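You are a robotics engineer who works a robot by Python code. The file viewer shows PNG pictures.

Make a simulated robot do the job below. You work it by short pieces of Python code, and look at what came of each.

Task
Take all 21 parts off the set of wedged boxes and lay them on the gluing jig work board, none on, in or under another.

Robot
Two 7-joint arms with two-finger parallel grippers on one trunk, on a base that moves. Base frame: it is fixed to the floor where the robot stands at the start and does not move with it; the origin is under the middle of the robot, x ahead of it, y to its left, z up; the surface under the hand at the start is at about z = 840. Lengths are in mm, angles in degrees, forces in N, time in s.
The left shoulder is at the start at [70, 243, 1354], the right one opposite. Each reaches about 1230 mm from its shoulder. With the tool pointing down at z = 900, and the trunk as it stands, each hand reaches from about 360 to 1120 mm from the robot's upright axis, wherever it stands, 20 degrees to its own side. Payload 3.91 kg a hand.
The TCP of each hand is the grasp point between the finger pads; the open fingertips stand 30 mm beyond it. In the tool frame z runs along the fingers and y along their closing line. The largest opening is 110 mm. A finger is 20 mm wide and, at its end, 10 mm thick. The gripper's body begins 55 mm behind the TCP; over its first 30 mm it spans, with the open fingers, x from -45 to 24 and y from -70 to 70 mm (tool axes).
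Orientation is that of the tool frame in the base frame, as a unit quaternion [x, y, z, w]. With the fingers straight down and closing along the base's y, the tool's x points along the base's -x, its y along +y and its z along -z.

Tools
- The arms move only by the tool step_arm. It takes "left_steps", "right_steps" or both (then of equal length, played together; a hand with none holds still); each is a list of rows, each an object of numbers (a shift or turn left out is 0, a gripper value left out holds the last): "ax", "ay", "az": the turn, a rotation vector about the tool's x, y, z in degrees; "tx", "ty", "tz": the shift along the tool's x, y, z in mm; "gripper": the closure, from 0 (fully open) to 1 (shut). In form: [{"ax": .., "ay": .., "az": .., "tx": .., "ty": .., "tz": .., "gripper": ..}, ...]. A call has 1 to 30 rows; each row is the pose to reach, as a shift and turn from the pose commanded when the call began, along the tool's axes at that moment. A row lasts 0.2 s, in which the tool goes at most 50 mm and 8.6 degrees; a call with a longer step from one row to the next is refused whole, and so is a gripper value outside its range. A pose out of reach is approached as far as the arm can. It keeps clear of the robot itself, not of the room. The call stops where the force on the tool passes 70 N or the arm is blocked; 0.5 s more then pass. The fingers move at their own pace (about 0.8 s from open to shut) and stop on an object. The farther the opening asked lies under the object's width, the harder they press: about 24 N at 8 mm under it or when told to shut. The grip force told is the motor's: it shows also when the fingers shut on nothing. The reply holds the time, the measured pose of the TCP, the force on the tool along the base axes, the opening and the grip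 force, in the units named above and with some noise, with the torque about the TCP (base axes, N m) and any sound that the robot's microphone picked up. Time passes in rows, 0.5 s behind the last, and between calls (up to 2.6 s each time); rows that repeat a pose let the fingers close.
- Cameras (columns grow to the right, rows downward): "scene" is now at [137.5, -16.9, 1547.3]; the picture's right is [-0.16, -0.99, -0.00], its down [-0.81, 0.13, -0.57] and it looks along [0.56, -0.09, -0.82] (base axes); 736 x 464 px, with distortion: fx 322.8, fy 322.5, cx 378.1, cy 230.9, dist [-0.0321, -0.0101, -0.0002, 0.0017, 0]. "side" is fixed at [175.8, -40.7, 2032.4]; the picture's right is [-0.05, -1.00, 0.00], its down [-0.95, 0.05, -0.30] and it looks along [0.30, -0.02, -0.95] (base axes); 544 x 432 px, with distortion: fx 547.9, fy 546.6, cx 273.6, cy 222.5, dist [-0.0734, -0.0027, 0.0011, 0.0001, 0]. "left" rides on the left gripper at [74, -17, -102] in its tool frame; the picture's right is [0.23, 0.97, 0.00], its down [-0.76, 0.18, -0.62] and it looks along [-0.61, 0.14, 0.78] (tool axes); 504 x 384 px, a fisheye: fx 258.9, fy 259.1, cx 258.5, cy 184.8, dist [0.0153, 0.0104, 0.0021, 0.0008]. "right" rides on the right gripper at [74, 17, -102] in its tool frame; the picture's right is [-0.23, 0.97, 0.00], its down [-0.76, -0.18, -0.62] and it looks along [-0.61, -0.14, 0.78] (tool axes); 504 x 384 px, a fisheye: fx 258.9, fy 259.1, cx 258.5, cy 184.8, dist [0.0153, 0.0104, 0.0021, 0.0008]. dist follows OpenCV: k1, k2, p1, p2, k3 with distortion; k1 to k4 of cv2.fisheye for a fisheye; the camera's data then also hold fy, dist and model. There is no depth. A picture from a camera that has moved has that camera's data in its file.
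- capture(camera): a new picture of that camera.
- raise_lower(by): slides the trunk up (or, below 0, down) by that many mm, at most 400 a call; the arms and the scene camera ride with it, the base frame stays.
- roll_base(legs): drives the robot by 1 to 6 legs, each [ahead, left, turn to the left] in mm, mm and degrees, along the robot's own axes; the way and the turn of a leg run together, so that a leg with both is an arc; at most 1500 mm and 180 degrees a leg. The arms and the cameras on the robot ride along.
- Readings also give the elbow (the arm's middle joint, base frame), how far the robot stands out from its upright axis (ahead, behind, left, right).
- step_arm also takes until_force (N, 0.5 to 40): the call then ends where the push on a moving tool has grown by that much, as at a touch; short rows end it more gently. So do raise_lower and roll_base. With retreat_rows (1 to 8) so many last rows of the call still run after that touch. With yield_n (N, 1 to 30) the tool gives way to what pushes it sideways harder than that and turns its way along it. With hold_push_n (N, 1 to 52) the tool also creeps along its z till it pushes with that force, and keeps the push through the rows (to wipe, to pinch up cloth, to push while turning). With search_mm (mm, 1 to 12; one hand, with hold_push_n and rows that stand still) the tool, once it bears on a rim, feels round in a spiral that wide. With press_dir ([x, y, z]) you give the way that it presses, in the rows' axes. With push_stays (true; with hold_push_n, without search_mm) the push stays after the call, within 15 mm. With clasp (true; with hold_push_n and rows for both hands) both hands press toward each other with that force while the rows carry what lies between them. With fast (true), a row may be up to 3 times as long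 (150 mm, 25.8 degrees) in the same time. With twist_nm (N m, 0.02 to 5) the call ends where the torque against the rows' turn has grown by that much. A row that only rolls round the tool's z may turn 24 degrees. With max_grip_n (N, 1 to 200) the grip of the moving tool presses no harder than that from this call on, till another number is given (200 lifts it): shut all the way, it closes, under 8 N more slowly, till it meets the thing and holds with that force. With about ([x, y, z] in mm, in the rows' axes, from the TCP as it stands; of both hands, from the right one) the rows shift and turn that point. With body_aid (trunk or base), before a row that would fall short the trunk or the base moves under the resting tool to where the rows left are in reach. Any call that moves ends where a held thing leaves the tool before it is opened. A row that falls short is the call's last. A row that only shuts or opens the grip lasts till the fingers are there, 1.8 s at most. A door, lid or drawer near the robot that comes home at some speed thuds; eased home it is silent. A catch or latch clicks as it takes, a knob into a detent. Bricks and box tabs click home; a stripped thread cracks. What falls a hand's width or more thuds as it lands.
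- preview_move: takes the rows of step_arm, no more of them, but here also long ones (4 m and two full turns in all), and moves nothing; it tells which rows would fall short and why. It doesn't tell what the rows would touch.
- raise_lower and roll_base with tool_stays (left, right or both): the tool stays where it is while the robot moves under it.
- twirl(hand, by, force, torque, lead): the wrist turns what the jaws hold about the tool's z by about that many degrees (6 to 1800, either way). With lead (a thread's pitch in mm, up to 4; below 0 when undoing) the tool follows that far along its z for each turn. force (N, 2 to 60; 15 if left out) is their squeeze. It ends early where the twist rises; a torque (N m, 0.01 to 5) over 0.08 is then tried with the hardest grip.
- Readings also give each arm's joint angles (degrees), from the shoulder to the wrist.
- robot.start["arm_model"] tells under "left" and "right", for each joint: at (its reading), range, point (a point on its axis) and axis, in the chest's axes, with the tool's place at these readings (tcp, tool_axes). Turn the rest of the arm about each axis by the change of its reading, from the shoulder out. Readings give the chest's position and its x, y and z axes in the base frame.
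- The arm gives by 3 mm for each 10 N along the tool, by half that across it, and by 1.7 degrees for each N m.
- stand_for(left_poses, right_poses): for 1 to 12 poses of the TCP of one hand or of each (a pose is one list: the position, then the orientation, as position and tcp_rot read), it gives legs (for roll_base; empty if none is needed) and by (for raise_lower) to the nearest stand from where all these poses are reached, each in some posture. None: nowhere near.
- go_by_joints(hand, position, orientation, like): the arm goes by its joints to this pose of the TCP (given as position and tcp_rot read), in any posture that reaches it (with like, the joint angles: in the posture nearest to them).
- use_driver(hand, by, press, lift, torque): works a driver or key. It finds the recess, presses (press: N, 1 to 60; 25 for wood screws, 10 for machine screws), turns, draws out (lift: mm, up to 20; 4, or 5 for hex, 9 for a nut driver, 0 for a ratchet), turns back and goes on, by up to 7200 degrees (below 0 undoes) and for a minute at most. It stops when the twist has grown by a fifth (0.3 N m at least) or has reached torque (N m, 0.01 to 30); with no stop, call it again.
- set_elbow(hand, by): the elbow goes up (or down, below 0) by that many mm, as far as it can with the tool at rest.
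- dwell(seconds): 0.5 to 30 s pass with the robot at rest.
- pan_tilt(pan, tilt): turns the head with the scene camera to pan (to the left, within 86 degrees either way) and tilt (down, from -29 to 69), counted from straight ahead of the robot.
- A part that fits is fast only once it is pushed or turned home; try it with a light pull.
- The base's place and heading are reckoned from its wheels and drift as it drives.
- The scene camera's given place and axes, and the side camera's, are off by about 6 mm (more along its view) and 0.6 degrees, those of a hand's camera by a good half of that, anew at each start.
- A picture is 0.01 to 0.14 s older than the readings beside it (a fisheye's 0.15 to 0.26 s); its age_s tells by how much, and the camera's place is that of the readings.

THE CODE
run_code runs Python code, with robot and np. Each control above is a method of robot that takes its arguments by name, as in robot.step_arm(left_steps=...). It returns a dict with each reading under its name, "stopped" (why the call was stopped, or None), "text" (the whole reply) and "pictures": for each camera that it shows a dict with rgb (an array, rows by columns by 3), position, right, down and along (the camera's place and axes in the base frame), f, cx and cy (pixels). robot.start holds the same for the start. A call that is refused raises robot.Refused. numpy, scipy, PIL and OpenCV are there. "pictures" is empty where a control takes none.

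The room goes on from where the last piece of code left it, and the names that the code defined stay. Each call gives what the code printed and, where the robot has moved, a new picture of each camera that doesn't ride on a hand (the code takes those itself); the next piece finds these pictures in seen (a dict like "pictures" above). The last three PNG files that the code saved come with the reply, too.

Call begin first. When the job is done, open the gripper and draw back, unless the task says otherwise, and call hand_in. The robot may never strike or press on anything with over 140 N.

Request:
begin()

```text
The code runs in /workdir/runs/start0.
time: 0.0
left_position: [908.3, 242.4, 890.9]
left_tcp_rot: [0.0, 1.0, 0.001, -0.001]
left_contact_force: [0.0, 1.2, 0.5]
left_ft_torque: [0.0, -0.03, 0.01]
left_grip_width: 109.9
left_grasp_force: 0.2
left_joint angles: [36.6, -3.7, 5.4, 74.9, -6.4, -110.7, -4.5]
left_elbow: [422.8, 210.2, 944.0]
right_position: [542.6, -439.0, 1175.5]
right_tcp_rot: [-0.001, 1.0, 0.0, 0.0]
right_contact_force: [0.1, 0.3, 0.2]
right_ft_torque: [-0.02, -0.02, -0.02]
right_grip_width: 110.1
right_grasp_force: 0.1
right_joint angles: [-16.8, 123.4, 2.6, 130.9, -74.4, 57.4, -137.8]
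right_elbow: [193.6, -691.7, 1629.1]
trunk travel left (down, up): [-799.0, 141.0]
robot x, y, heading: [-1.6, 1.6, -0.0]
stands out: [960.0, 270.0, 312.0, 799.0]
chest position: [11.3, -4.8, 1354.2]
chest axes: [[1.0, 0.0, -0.0083], [0.0, 1.0, 0.0032], [0.0083, -0.0032, 1.0]]
head pan, tilt: [-9.1, 54.9]
at 0 s; pictures: scene, side
```

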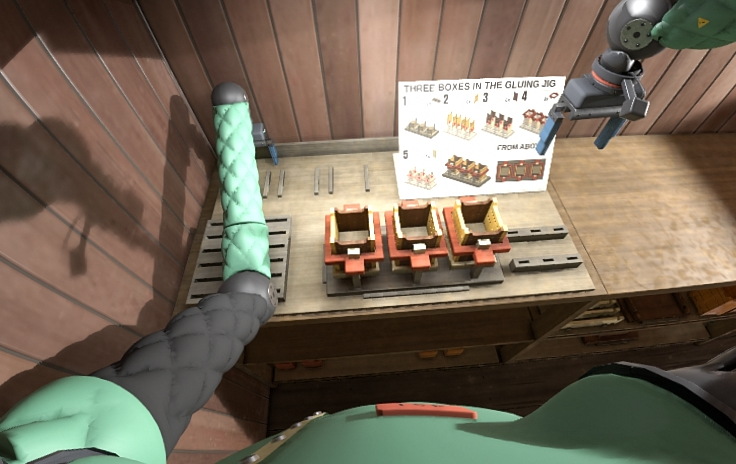

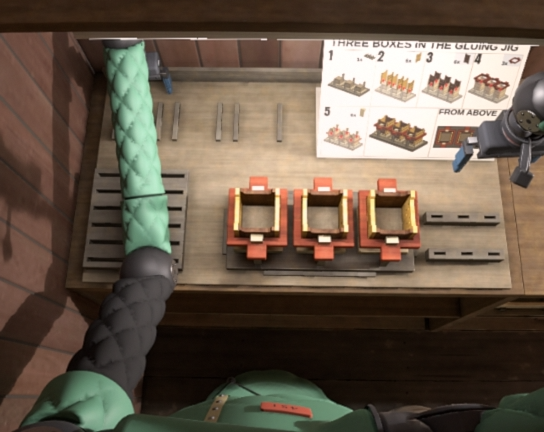

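```python
from PIL import Image
import cv2
print(robot.start.keys())
for k,v in robot.start['pictures'].items():
    print(k,{a:(b if a!='rgb' else b.shape) for a,b in v.items()})
def save(img,name,crop=None,s=3):
    if crop: img=img[crop[1]:crop[3],crop[0]:crop[2]]
    Image.fromarray(cv2.resize(img,None,fx=s,fy=s,interpolation=cv2.INTER_CUBIC)).save(name)
P=robot.start['pictures']
save(P['scene']['rgb'],'a.png',(385,70,575,205),7)
save(P['scene']['rgb'],'b.png',(300,170,600,320),5)
save(P['side']['rgb'],'c.png',(60,20,544,300),3)
print(robot.start['arm_model'])
```

```text
dict_keys(['stopped', 'text', 'time', 'left_position', 'left_tcp_rot', 'left_contact_force', 'left_ft_torque', 'left_grip_width', 'left_grasp_force', 'left_joint angles', 'left_elbow', 'right_position', 'right_tcp_rot', 'right_contact_force', 'right_ft_torque', 'right_grip_width', 'right_grasp_force', 'right_joint angles', 'right_elbow', 'trunk travel left (down, up)', 'robot x, y, heading', 'stands out', 'chest position', 'chest axes', 'head pan, tilt', 'pictures', 'arm_model'])
scene {'position': array([ 137.5,  -16.9, 1547.3]), 'right': array([-0.1579, -0.9875, -0.0019]), 'down': array([-0.8125,  0.131 , -0.5681]), 'along': array([ 0.5612, -0.0882, -0.823 ]), 'f': 322.8, 'cx': 378.1, 'cy': 230.9, 'fy': 322.5, 'dist': array([-0.0321, -0.0101, -0.0002,  0.0017,  0.    ]), 'model': 'radial', 'age_s': 0.049, 'rgb': (464, 736, 3)}
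right {'position': array([ 470.5, -423.4, 1276. ]), 'right': array([ 2.268e-01,  9.739e-01, -7.000e-04]), 'down': array([ 0.7618, -0.177 ,  0.6232]), 'along': array([ 0.6067, -0.1418, -0.7821]), 'f': 258.9, 'cx': 258.5, 'cy': 184.8, 'fy': 259.1, 'dist': array([0.0153, 0.0104, 0.0021, 0.0008]), 'model': 'fisheye', 'age_s': 0.204, 'rgb': (384, 504, 3)}
left {'position': array([834.6, 222.4, 991.4]), 'right': array([-2.277e-01,  9.738e-01,  8.000e-04]), 'down': array([0.7618, 0.1777, 0.623 ]), 'along': array([ 0.6065,  0.1425, -0.7823]), 'f': 258.9, 'cx': 258.5, 'cy': 184.8, 'fy': 259.1, 'dist': array([0.0153, 0.0104, 0.0021, 0.0008]), 'model': 'fisheye', 'age_s': 0.18, 'rgb': (384, 504, 3)}
side {'position': array([ 175.8,  -40.7, 2032.4]), 'right': array([-0.0545, -0.9985,  0.    ]), 'down': array([-0.9526,  0.052 , -0.2997]), 'along': array([ 0.2993, -0.0163, -0.954 ]), 'f': 547.9, 'cx': 273.6, 'cy': 222.5, 'fy': 546.6, 'dist': array([-0.0734, -0.0027,  0.0011,  0.0001,  0.    ]), 'model': 'radial', 'age_s': 0.063, 'rgb': (432, 544, 3)}
{'left': {'at': [36.56, -3.68, 5.37, 74.95, -6.42, -110.68, -4.47], 'range': [[-66.0, 170.0], [-23.0, 147.0], [-147.0, 147.0], [2.0, 144.0], [-164.0, 164.0], [-115.0, 115.0], [-172.0, 172.0]], 'point': [[58.8, 160.2, 0.7], [58.8, 246.9, 0.4], [156.3, 236.1, -128.8], [413.4, 214.3, -408.2], [575.4, 223.0, -383.8], [890.1, 248.4, -259.1], [891.0, 248.1, -314.1]], 'axis': [[0.0, -1.0, 0.0032], [0.7983, 0.0019, 0.6023], [-0.601, 0.0667, 0.7964], [0.0363, -0.9932, 0.1106], [-0.9271, -0.0748, -0.3673], [0.0778, -0.9969, 0.0066], [-0.0157, 0.0054, 0.9999]], 'slides': [False, False, False, False, False, False, False], 'tcp': [893.1, 247.3, -449.1], 'tool_axes': [[-0.9999, 0.0, -0.0157], [0.0001, 1.0, -0.0054], [0.0157, -0.0054, -0.9999]]}, 'right':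 {'at': [-16.79, 123.38, 2.64, 130.88, -74.38, 57.4, -137.78], 'range': [[-66.0, 170.0], [-23.0, 147.0], [-147.0, 147.0], [2.0, 144.0], [-164.0, 164.0], [-115.0, 115.0], [-172.0, 172.0]], 'point': [[58.8, -151.5, 1.7], [58.7, -238.1, 2.0], [83.8, -373.3, 88.1], [178.3, -687.9, 280.0], [307.1, -620.6, 204.1], [521.7, -429.2, 23.6], [522.5, -429.4, -31.4]], 'axis': [[0.0, -1.0, 0.0032], [-0.9597, 0.0009, 0.2809], [0.1545, -0.8333, 0.5308], [0.1901, 0.5522, 0.8117], [0.632, 0.5639, -0.5316], [-0.6724, 0.7401, -0.0144], [0.0159, -0.005, -0.9999]], 'slides': [False, False, False, False, False, False, False], 'tcp': [524.7, -430.1, -166.4], 'tool_axes': [[-0.9999, -0.0007, -0.0159], [-0.0007, 1.0, -0.005], [0.0159, -0.005, -0.9999]]}}
at 0 s; pictures: a.png, b.png, c.png
```

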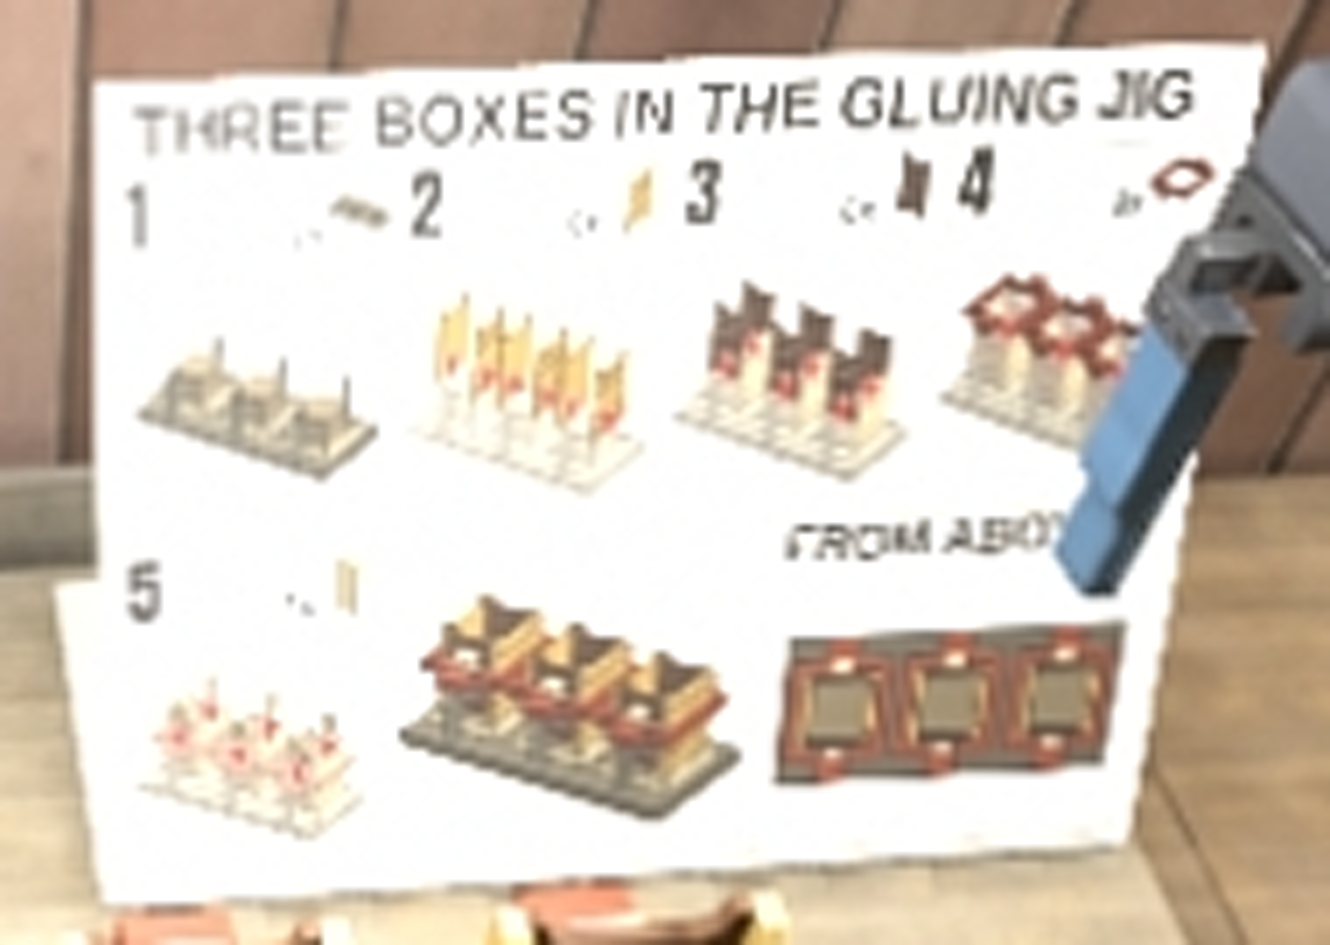

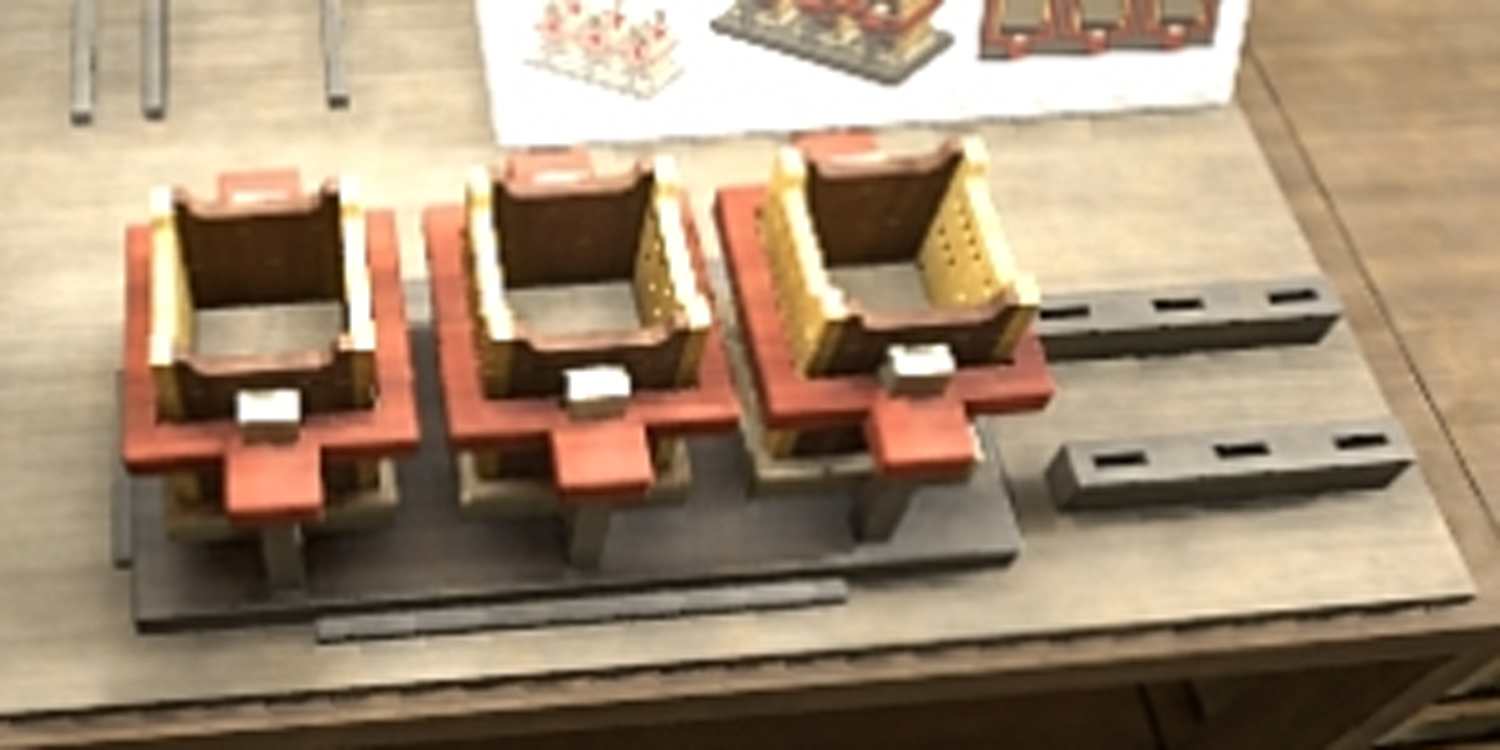

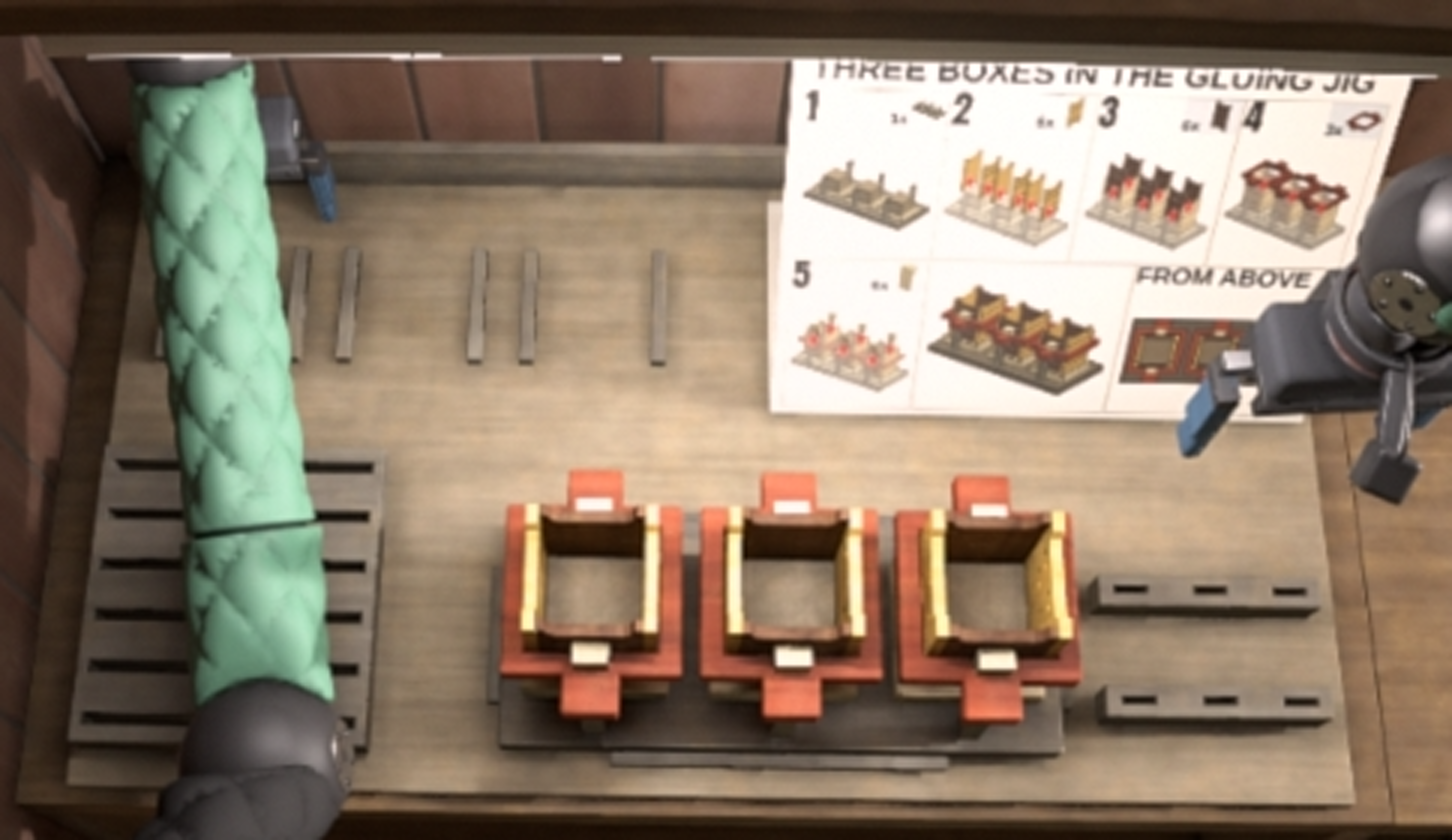

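```python
from scipy.spatial.transform import Rotation as R, Slerp
np.set_printoptions(precision=1,suppress=True)
def Kof(c): return np.array([[c['f'],0,c['cx']],[0,c.get('fy',c['f']),c['cy']],[0,0,1.]])
def Rof(c):
    M=np.array([c['right'],c['down'],c['along']]).T
    U,S,Vt=np.linalg.svd(M); return U@Vt
def ray(c,uv):
    uv=np.array(uv,float).reshape(-1,1,2)
    if c['model']=='fisheye': n=cv2.fisheye.undistortPoints(uv,Kof(c),np.array(c['dist'],float))
    else: n=cv2.undistortPoints(uv,Kof(c),np.array(c['dist'],float))
    n=n.reshape(-1,2); d=np.c_[n,np.ones(len(n))]@Rof(c).T
    return d/np.linalg.norm(d,axis=1)[:,None]
def bp(c,uv,z):
    d=ray(c,uv); t=(z-c['position'][2])/d[:,2]
    return (c['position']+d*t[:,None]).squeeze()
def proj(c,X):
    X=np.array(X,float).reshape(-1,3); Y=(X-c['position'])@Rof(c)
    if c['model']=='fisheye':
        r=np.hypot(Y[:,0],Y[:,1])+1e-12; th=np.arctan2(r,Y[:,2]); k=c['dist']
        td=th*(1+k[0]*th**2+k[1]*th**4+k[2]*th**6+k[3]*th**8)
        return np.c_[c['f']*td*Y[:,0]/r+c['cx'],c['fy']*td*Y[:,1]/r+c['cy']]
    return cv2.projectPoints(Y,np.zeros(3),np.zeros(3),Kof(c),np.array(c['dist'],float))[0].reshape(-1,2)
def tri(obs):
    A=np.zeros((3,3));b=np.zeros(3)
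    for c,uv in obs:
        d=ray(c,uv)[0];M=np.eye(3)-np.outer(d,d);A+=M;b+=M@c['position']
    X=np.linalg.solve(A,b)
    return X,[np.round(proj(c,X)[0]-uv,1) for c,uv in obs]
S=P['side'];C=P['scene']
for n,uv in dict(fl=(83,281),fr=(511,288),bl=(110,82),br=(495,160)).items(): print(n,bp(S,uv,840))
print(tri([(S,(60+1353/3,20+803/3)),(C,(300+1474/5,170+595/5))]))
print(tri([(S,(60+590/3,20+653/3)),(C,(300+269/5,170+405/5))]))
print(tri([(S,(60+997/3,20+659/3)),(C,(300+920/5,170+360/5))]))
save(P['left']['rgb'],'a.png',None,2); save(P['right']['rgb'],'b.png',None,2)
r=robot.pan_tilt(pan=0,tilt=10)
print(r['text'])
```

```text
fl [436.4 370.4 840. ]
fr [ 368.  -581.5  840. ]
bl [943.4 329.6 840. ]
br [ 678.6 -600.3  840. ]
(array([ 370.7, -584. ,  833.8]), [array([-0.3, -0.4]), array([0.4, 0.3])])
(array([ 470.4,  -22. , 1000.2]), [array([-0.8, -0. ]), array([ 0.8, -0. ])])
(array([ 457.1, -291. ,  984.9]), [array([-1. , -0.6]), array([1. , 0.4])])
time: 1.5
left_position: [907.6, 241.3, 890.7]
left_tcp_rot: [0.0, 1.0, 0.001, -0.001]
left_contact_force: [-0.1, -0.2, 0.1]
left_ft_torque: [-0.02, 0.03, 0.02]
left_grip_width: 109.9
left_grasp_force: 0.0
left_joint angles: [36.5, -3.7, 5.3, 75.0, -6.5, -110.8, -4.5]
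left_elbow: [420.6, 209.4, 940.5]
right_position: [542.3, -438.8, 1175.7]
right_tcp_rot: [-0.001, 1.0, 0.001, -0.001]
right_contact_force: [-0.6, 1.1, -0.2]
right_ft_torque: [-0.01, -0.03, 0.0]
right_grip_width: 110.1
right_grasp_force: 0.0
right_joint angles: [-16.8, 123.3, 2.7, 130.9, -74.3, 57.5, -137.8]
right_elbow: [194.6, -694.3, 1629.4]
trunk travel left (down, up): [-799.0, 141.0]
robot x, y, heading: [-1.6, 1.6, -0.0]
stands out: [959.0, 270.0, 311.0, 799.0]
chest position: [11.3, -4.8, 1354.2]
chest axes: [[1.0, 0.0, -0.0083], [0.0, 1.0, 0.0032], [0.0083, -0.0032, 1.0]]
head pan, tilt: [0.0, 9.9]
at 2 s; pictures: scene, side, a.png, b.png
```

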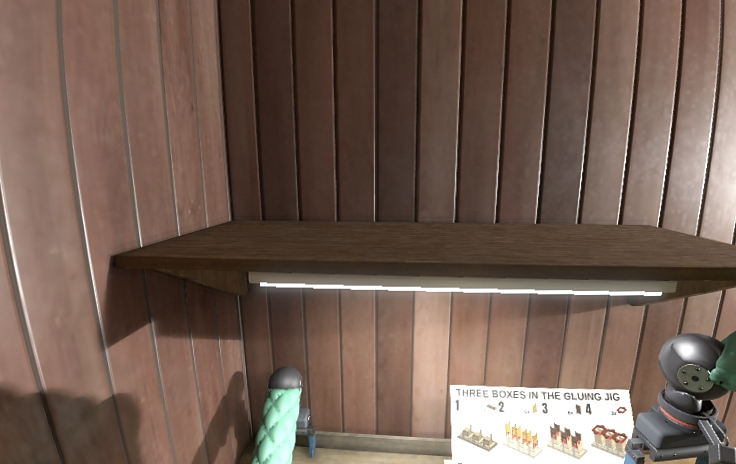

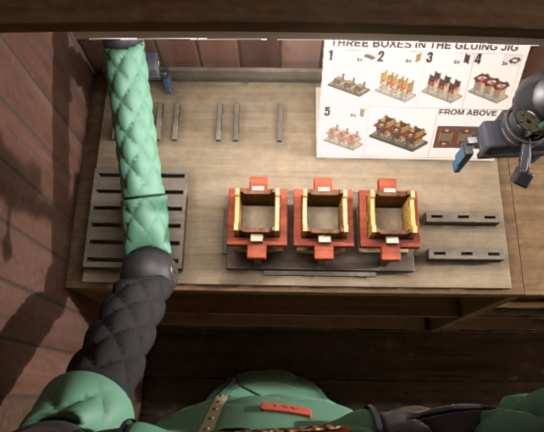

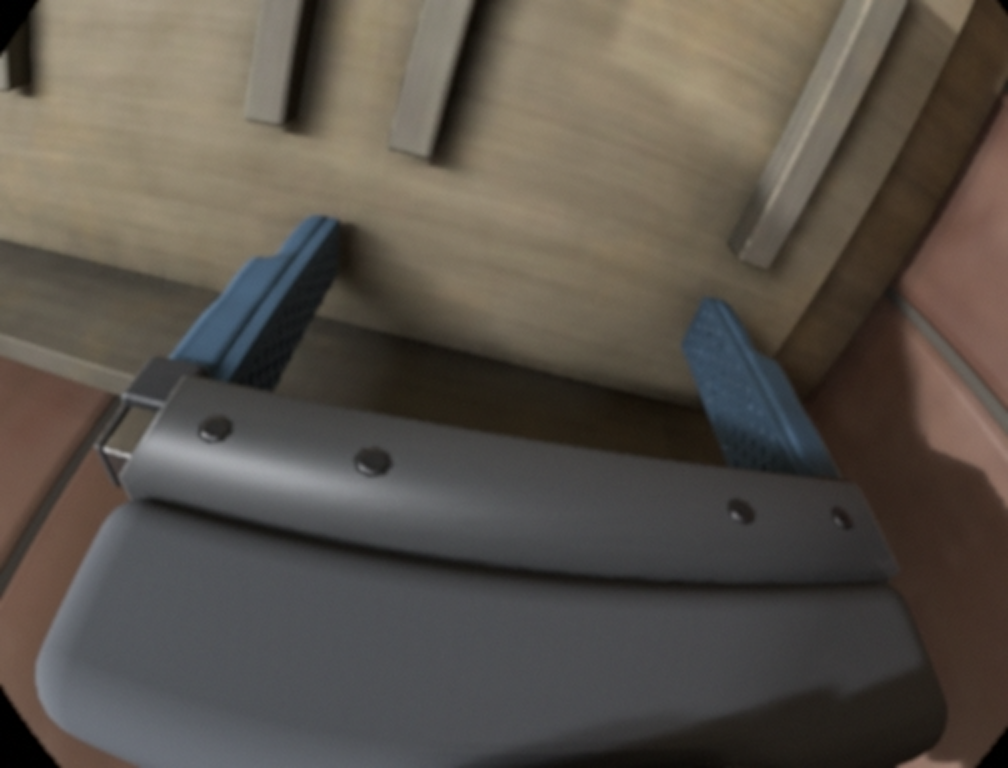

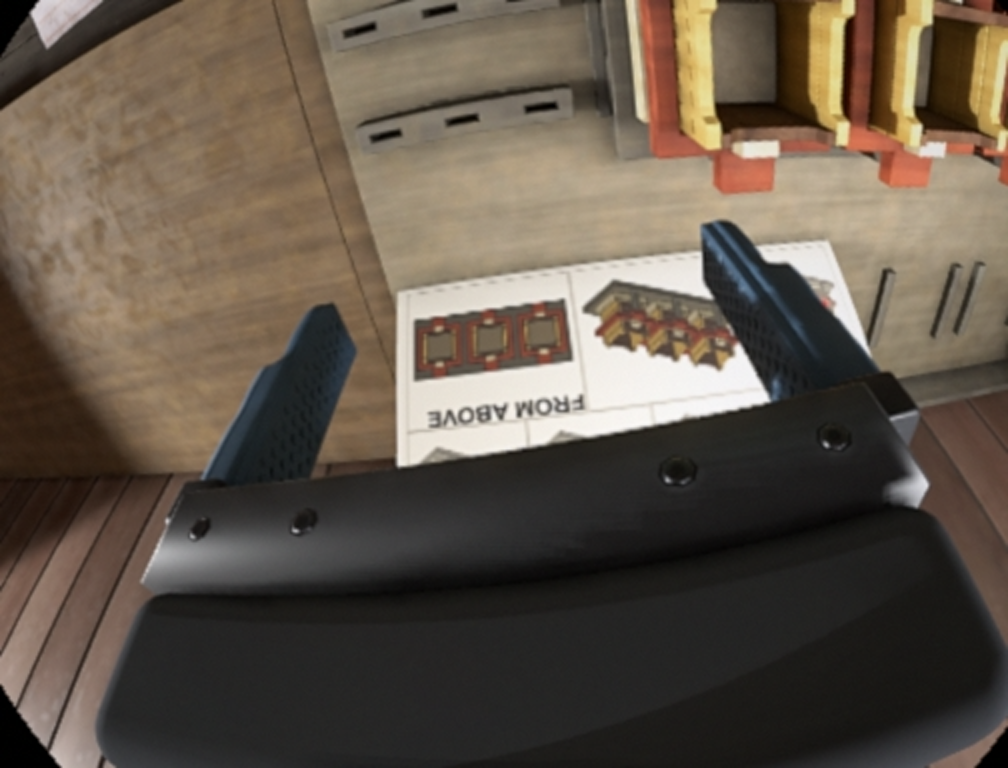

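```python
C2=seen['scene']; print(C2['position'])
for uv in [(400,222),(400,262),(400,277),(400,290),(120,258),(230,221),(247,295)]:
    d=ray(C2,uv)[0]; print(uv,np.round(d/d[0],3).tolist())
for uv in [(270,32),(270,38),(270,2)]:
    d=ray(S,uv)[0]; print(uv,np.round(d/d[0],3).tolist())
robot.pan_tilt(pan=85,tilt=45); c=robot.capture(camera='scene')['pictures']['scene']; CL=c; save(c['rgb'],'a.png',None,1.5)
robot.pan_tilt(pan=-80,tilt=35); c=robot.capture(camera='scene')['pictures']['scene']; save(c['rgb'],'b.png',None,1.5)
r=robot.pan_tilt(pan=0,tilt=52)
```

```text
[ 162.1   -5.2 1619.2]
(400, 222) [1.0, -0.069, -0.156]
(400, 262) [1.0, -0.07, -0.285]
(400, 277) [1.0, -0.07, -0.336]
(400, 290) [1.0, -0.071, -0.38]
(120, 258) [1.0, 0.853, -0.272]
(230, 221) [1.0, 0.468, -0.15]
(247, 295) [1.0, 0.434, -0.397]
(270, 32) [1.0, -0.044, -1.336]
(270, 38) [1.0, -0.044, -1.364]
(270, 2) [1.0, -0.045, -1.206]
at 8 s; pictures: scene, side, a.png, b.png
```

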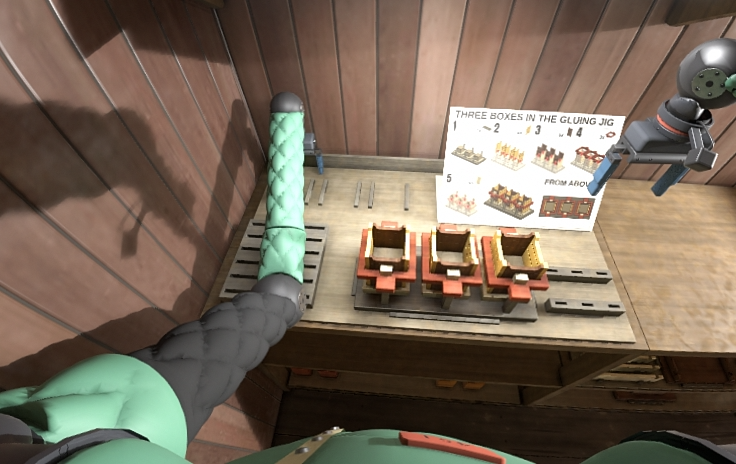

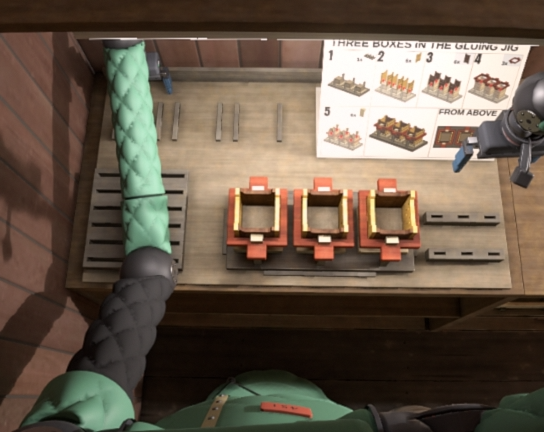

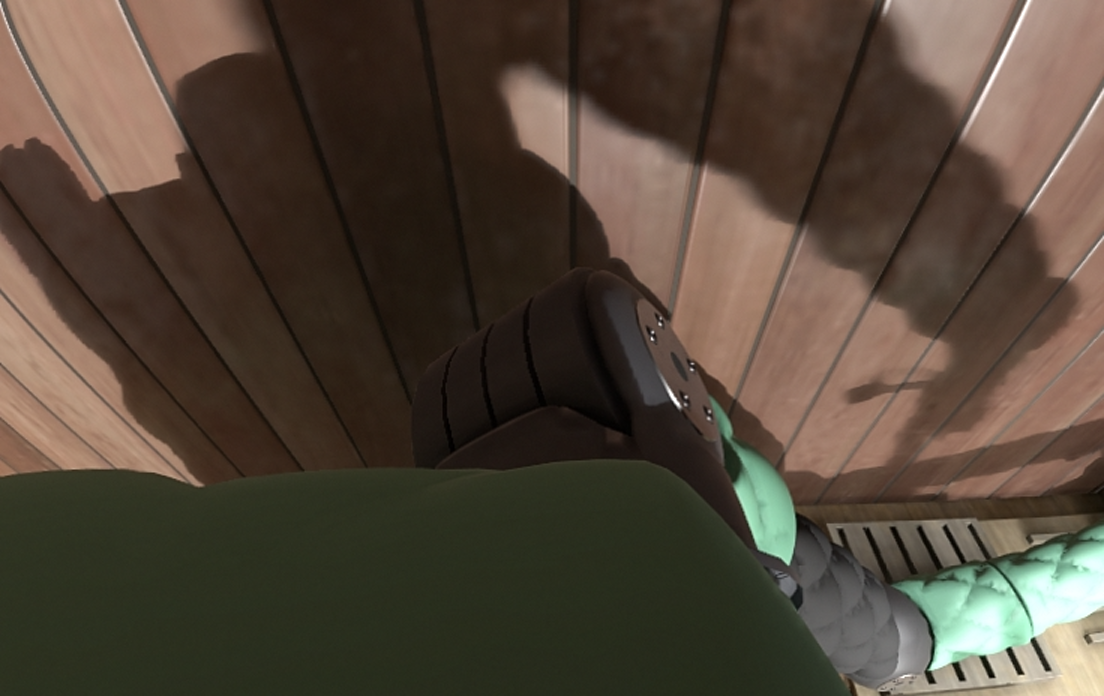

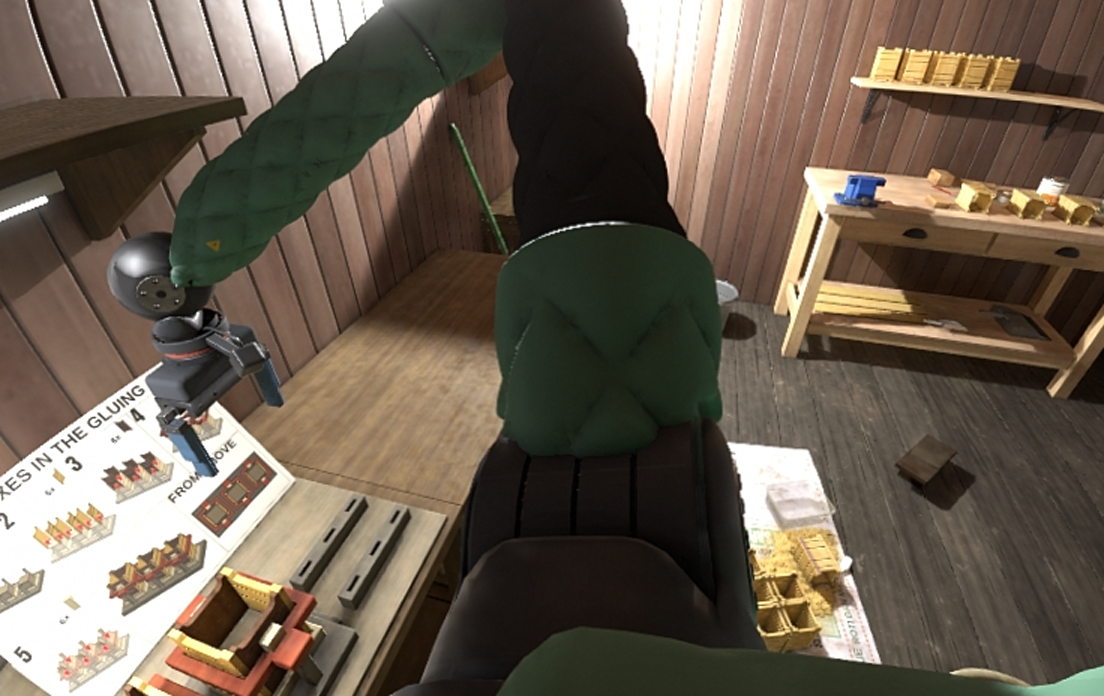

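```python
AM=robot.start['arm_model']
last=r
def fk(hand,q,st=None):
    st=st or last
    m=AM[hand]; pts=[np.array(p,float) for p in m['point']]+[np.array(m['tcp'],float)]
    ax=[np.array(a,float)/np.linalg.norm(a) for a in m['axis']]; T=np.array(m['tool_axes']).T
    for i in range(7):
        Q=R.from_rotvec(ax[i]*np.radians(q[i]-m['at'][i])).as_matrix(); p=pts[i].copy()
        for j in range(i+1,8): pts[j]=p+Q@(pts[j]-p)
        for j in range(i+1,7): ax[j]=Q@ax[j]
        T=Q@T
    A=np.array(st['chest axes']).T; cp=np.array(st['chest position'])
    return np.array([cp+A@p for p in pts]),R.from_matrix(A@T)
def pose(hand): return np.array(last[hand+'_position'],float),R.from_quat(last[hand+'_tcp_rot'])
def rows_for(hand,wps,step=40,ang=7,grip=None,hold=0):
    p0,r0=pose(hand); pa,ra=p0,r0; rows=[]
    for w in wps:
        pb=np.array(w[0],float); rb=w[1] if w[1] is not None else ra
        s=w[2] if len(w)>2 else step
        dv=(ra.inv()*rb).as_rotvec()
        n=max(1,int(np.ceil(max(np.linalg.norm(pb-pa)/s,np.degrees(np.linalg.norm(dv))/ang))))
        for k in range(1,n+1):
            p=pa+(pb-pa)*k/n; rr=ra*R.from_rotvec(dv*k/n)
            t=r0.inv().apply(p-p0); a=np.degrees((r0.inv()*rr).as_rotvec())
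            row=dict(tx=float(t[0]),ty=float(t[1]),tz=float(t[2]),ax=float(a[0]),ay=float(a[1]),az=float(a[2]))
            if grip is not None: row['gripper']=float(grip)
            rows.append(row)
        pa,ra=pb,rb
    rows+= [dict(rows[-1]) for _ in range(hold)]
    return rows
def rep(hand='right',r=None):
    r=r or last
    print(hand[0],'p',np.array(r[hand+'_position']),'F',np.array(r[hand+'_contact_force']),'T',r[hand+'_ft_torque'],'w',r[hand+'_grip_width'],'g',r[hand+'_grasp_force'],'elb',np.round(r[hand+'_elbow']),'stop:',r['stopped'],*[l for l in r['text'].split('\n') if 'sound' in l.lower() or 'heard' in l.lower() or 'short' in l.lower()])
def move(hand,wps,step=40,ang=7,grip=None,hold=0,quiet=False,**kw):
    global last
    rows=rows_for(hand,wps,step,ang,grip,hold)
    assert len(rows)<=30,len(rows)
    last=robot.step_arm(**{hand+'_steps':rows},**kw)
    if not quiet or last['stopped']: rep(hand)
    return last
def prev(hand,wps,step=40,ang=7):
    rows=rows_for(hand,wps,step,ang)
    x=robot.preview_move(**{hand+'_steps':rows}); print(x['text']); return x
q0=np.array(last['left_joint angles'])
pts,rr=fk('left',q0); print(pts,rr.as_quat())
QA=[36,-3.7,5,86,-6,-100,-4]; QB=[15,-2,3,108,-3,-75,-2]; QC=[-5,0,0,128,0,-70,0]; QD=[-35,2,0,138,0,-70,0]; QE=[-35,2,0,120,0,-85,0]
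W=[]
for q in (QA,QB,QC,QD,QE):
    pts,rr=fk('left',q); print(pts[3],pts[5],pts[7],rr.apply([0,0,1]).round(2).tolist()); W.append((pts[7],rr))
x=prev('left',W,step=45)
```

```text
[[  70.1  155.4 1354.9]
 [  70.1  242.1 1354.9]
 [ 166.4  231.7 1224.8]
 [ 420.9  210.6  942.9]
 [ 583.1  219.   966. ]
 [ 898.9  243.6 1088.1]
 [ 899.2  243.6 1033.1]
 [ 899.9  243.4  898.1]] [ 0.  1. -0.  0.]
[417.3 210.4 939.9] [ 860.4  249.  1169.7] [930.2 252.5 993. ] [0.37, 0.02, -0.93]
[245.7 225.1 842.4] [ 684.3  254.8 1082.1] [824.9 264.2 954.6] [0.74, 0.05, -0.67]
[ 59.9 242.  813. ] [ 498.8  242.2 1053.8] [650.6 242.1 939.4] [0.8, 0.0, -0.6]
[-209.5  260.9  891. ] [285.2 248.9 966.9] [388.7 251.4 807.6] [0.54, 0.01, -0.84]
[-209.5  260.9  891. ] [284.5 253.4 810.4] [284.6 258.8 620.4] [0.0, 0.03, -1.0]
every row is in reach
at 8 s; pictures: scene, side
```

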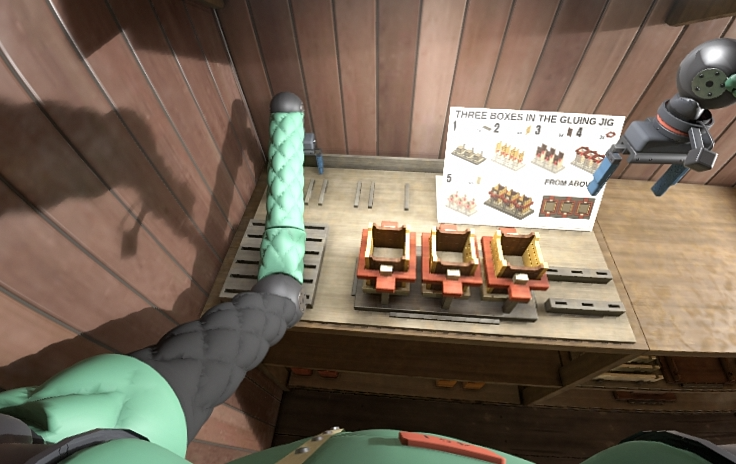

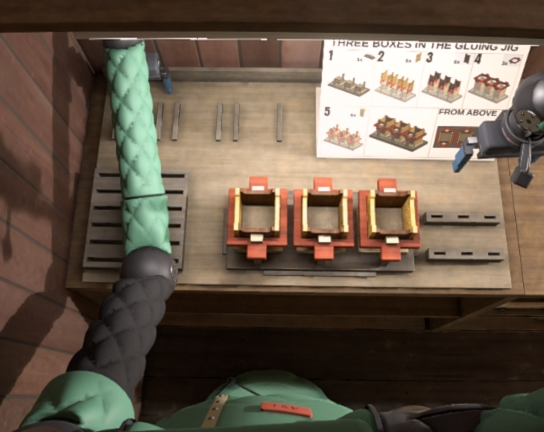

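```python
DOWN=R.from_quat([0,1,0,0])
def pit(a): return R.from_euler('y',-a,degrees=True)*DOWN
print(pit(30).apply([0,0,1]))
move('left',[((915,243,930),pit(8)),((905,243,1010),pit(25))],step=25)
move('left',[((800,243,1020),pit(45))],step=30)
print(last['left_joint angles'])
if last['left_elbow'][2]>800 and abs(last['left_elbow'][1]-230)<70:
    move('left',[((620,243,1010),pit(55))],step=30)
print(last['left_joint angles'])
```

```text
[ 0.5  0.  -0.9]
l p [ 901.4  243.7 1011.5] F [-0.2  0.5 -0.2] T [-0.02, 0.02, 0.0] w 109.9 g 0.0 elb [394. 204. 919.] stop: None
l p [ 803.1  243.  1018.9] F [-0.1  0.5  0.1] T [0.0, 0.01, 0.01] w 109.9 g 0.1 elb [266. 195. 851.] stop: None
[17.5, -5.6, 4.7, 115.0, -2.4, -86.5, -6.4]
l p [ 619.4  244.8 1012. ] F [-0.1 -0.4 -1.3] T [0.01, -0.03, 0.03] w 109.9 g 0.0 elb [ 70. 185. 816.] stop: None
[-4.1, -6.3, 4.0, 136.9, 0.2, -77.7, -7.6]
at 14 s; pictures: scene, side
```

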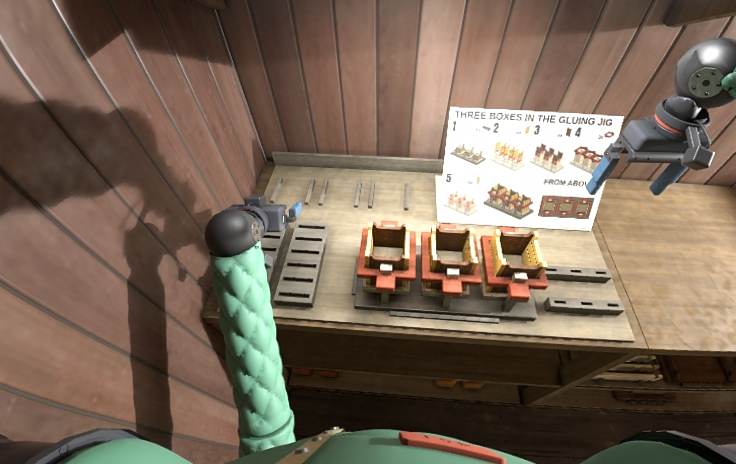

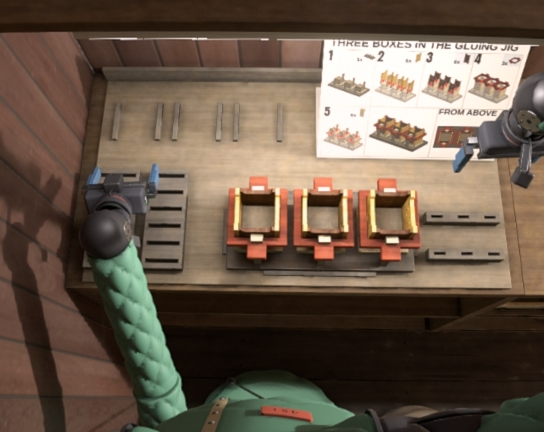

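```python
YAW=-4.1
def ori(yaw=0,p=0,roll=0): return R.from_euler('z',YAW+yaw,degrees=True)*R.from_euler('x',roll,degrees=True)*pit(p)
IM={}
def cap(name,cam='right',wait=0.5):
    global last
    if wait: last=robot.dwell(seconds=wait)
    x=robot.capture(camera=cam); c=x['pictures'][cam]; IM[name]=c; return c
def show(c,name,crop=None,s=2.5,pts=None,lines=None,grid=True,gain=1.0):
    if isinstance(c,str): c=IM[c]
    img=np.clip(c['rgb'].astype(float)*gain,0,255).astype(np.uint8); x0,y0=0,0
    if crop:
        crop=[max(0,int(v)) for v in crop]; x0,y0=crop[:2]; img=img[crop[1]:crop[3],crop[0]:crop[2]]
    h,w=img.shape[:2]
    img=np.ascontiguousarray(cv2.resize(img,None,fx=s,fy=s,interpolation=cv2.INTER_CUBIC))
    f=lambda u:(int(round((u[0]-x0+.5)*s-.5)),int(round((u[1]-y0+.5)*s-.5)))
    if grid:
        g=50 if s<4 else 20 if s<7 else 10
        for u in range((x0//g+1)*g,x0+w,g):
            X=f((u,0))[0]; cv2.line(img,(X,0),(X,8),(0,255,255),1); cv2.putText(img,str(u),(X-12,20),0,0.4,(0,255,255),1)
        for v in range((y0//g+1)*g,y0+h,g):
            Y=f((0,v))[1]; cv2.line(img,(0,Y),(8,Y),(0,255,255),1); cv2.putText(img,str(v),(10,Y+4),0,0.4,(0,255,255),1)
    if pts is not None:
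        for u in proj(c,pts): cv2.circle(img,f(u),2,(0,255,0),-1)
    if lines is not None:
        for a,b in lines:
            U=proj(c,np.linspace(a,b,8)); 
            if np.abs(U).max()<3000: cv2.polylines(img,[np.array([f(u) for u in U],np.int32)],False,(0,255,0),1,cv2.LINE_AA)
    Image.fromarray(img).save(name)
move('right',[((480,-400,1120),ori())],step=30)
show(cap('v1'),'a.png')
move('right',[((450,-300,1100),ori())],step=30)
show(cap('v2'),'b.png')
move('right',[((400,-170,1100),ori())],step=30)
show(cap('v3'),'c.png')
print(last['right_joint angles'])
```

```text
r p [ 477.8 -397.  1121.5] F [ 0.2  0.1 -0.2] T [0.01, 0.02, -0.03] w 110.1 g 0.1 elb [ 217. -691. 1624.] stop: None
r p [ 457.  -313.1 1104.3] F [0.5 1.  0. ] T [0.0, -0.03, 0.02] w 110.1 g 0.1 elb [ 299. -643. 1641.] stop: None right hand out of reach, approached as far as the arm can: row 4 (row 4: joint 4 at its end (1 is at the shoulder); short by 15.0 mm and 0.0 degrees)
r p [ 456.  -308.  1103.6] F [0.4 0.1 1.2] T [0.01, 0.0, -0.04] w 110.1 g 0.1 elb [ 304. -634. 1642.] stop: None right hand out of reach, approached as far as the arm can: row 1 (row 1: joint 4 at its end (1 is at the shoulder); short by 21.0 mm and 0.0 degrees)
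[-33.6, 132.2, 12.7, 144.6, -90.8, 46.4, -103.2]
at 19 s; pictures: scene, side, a.png, b.png, c.png
```

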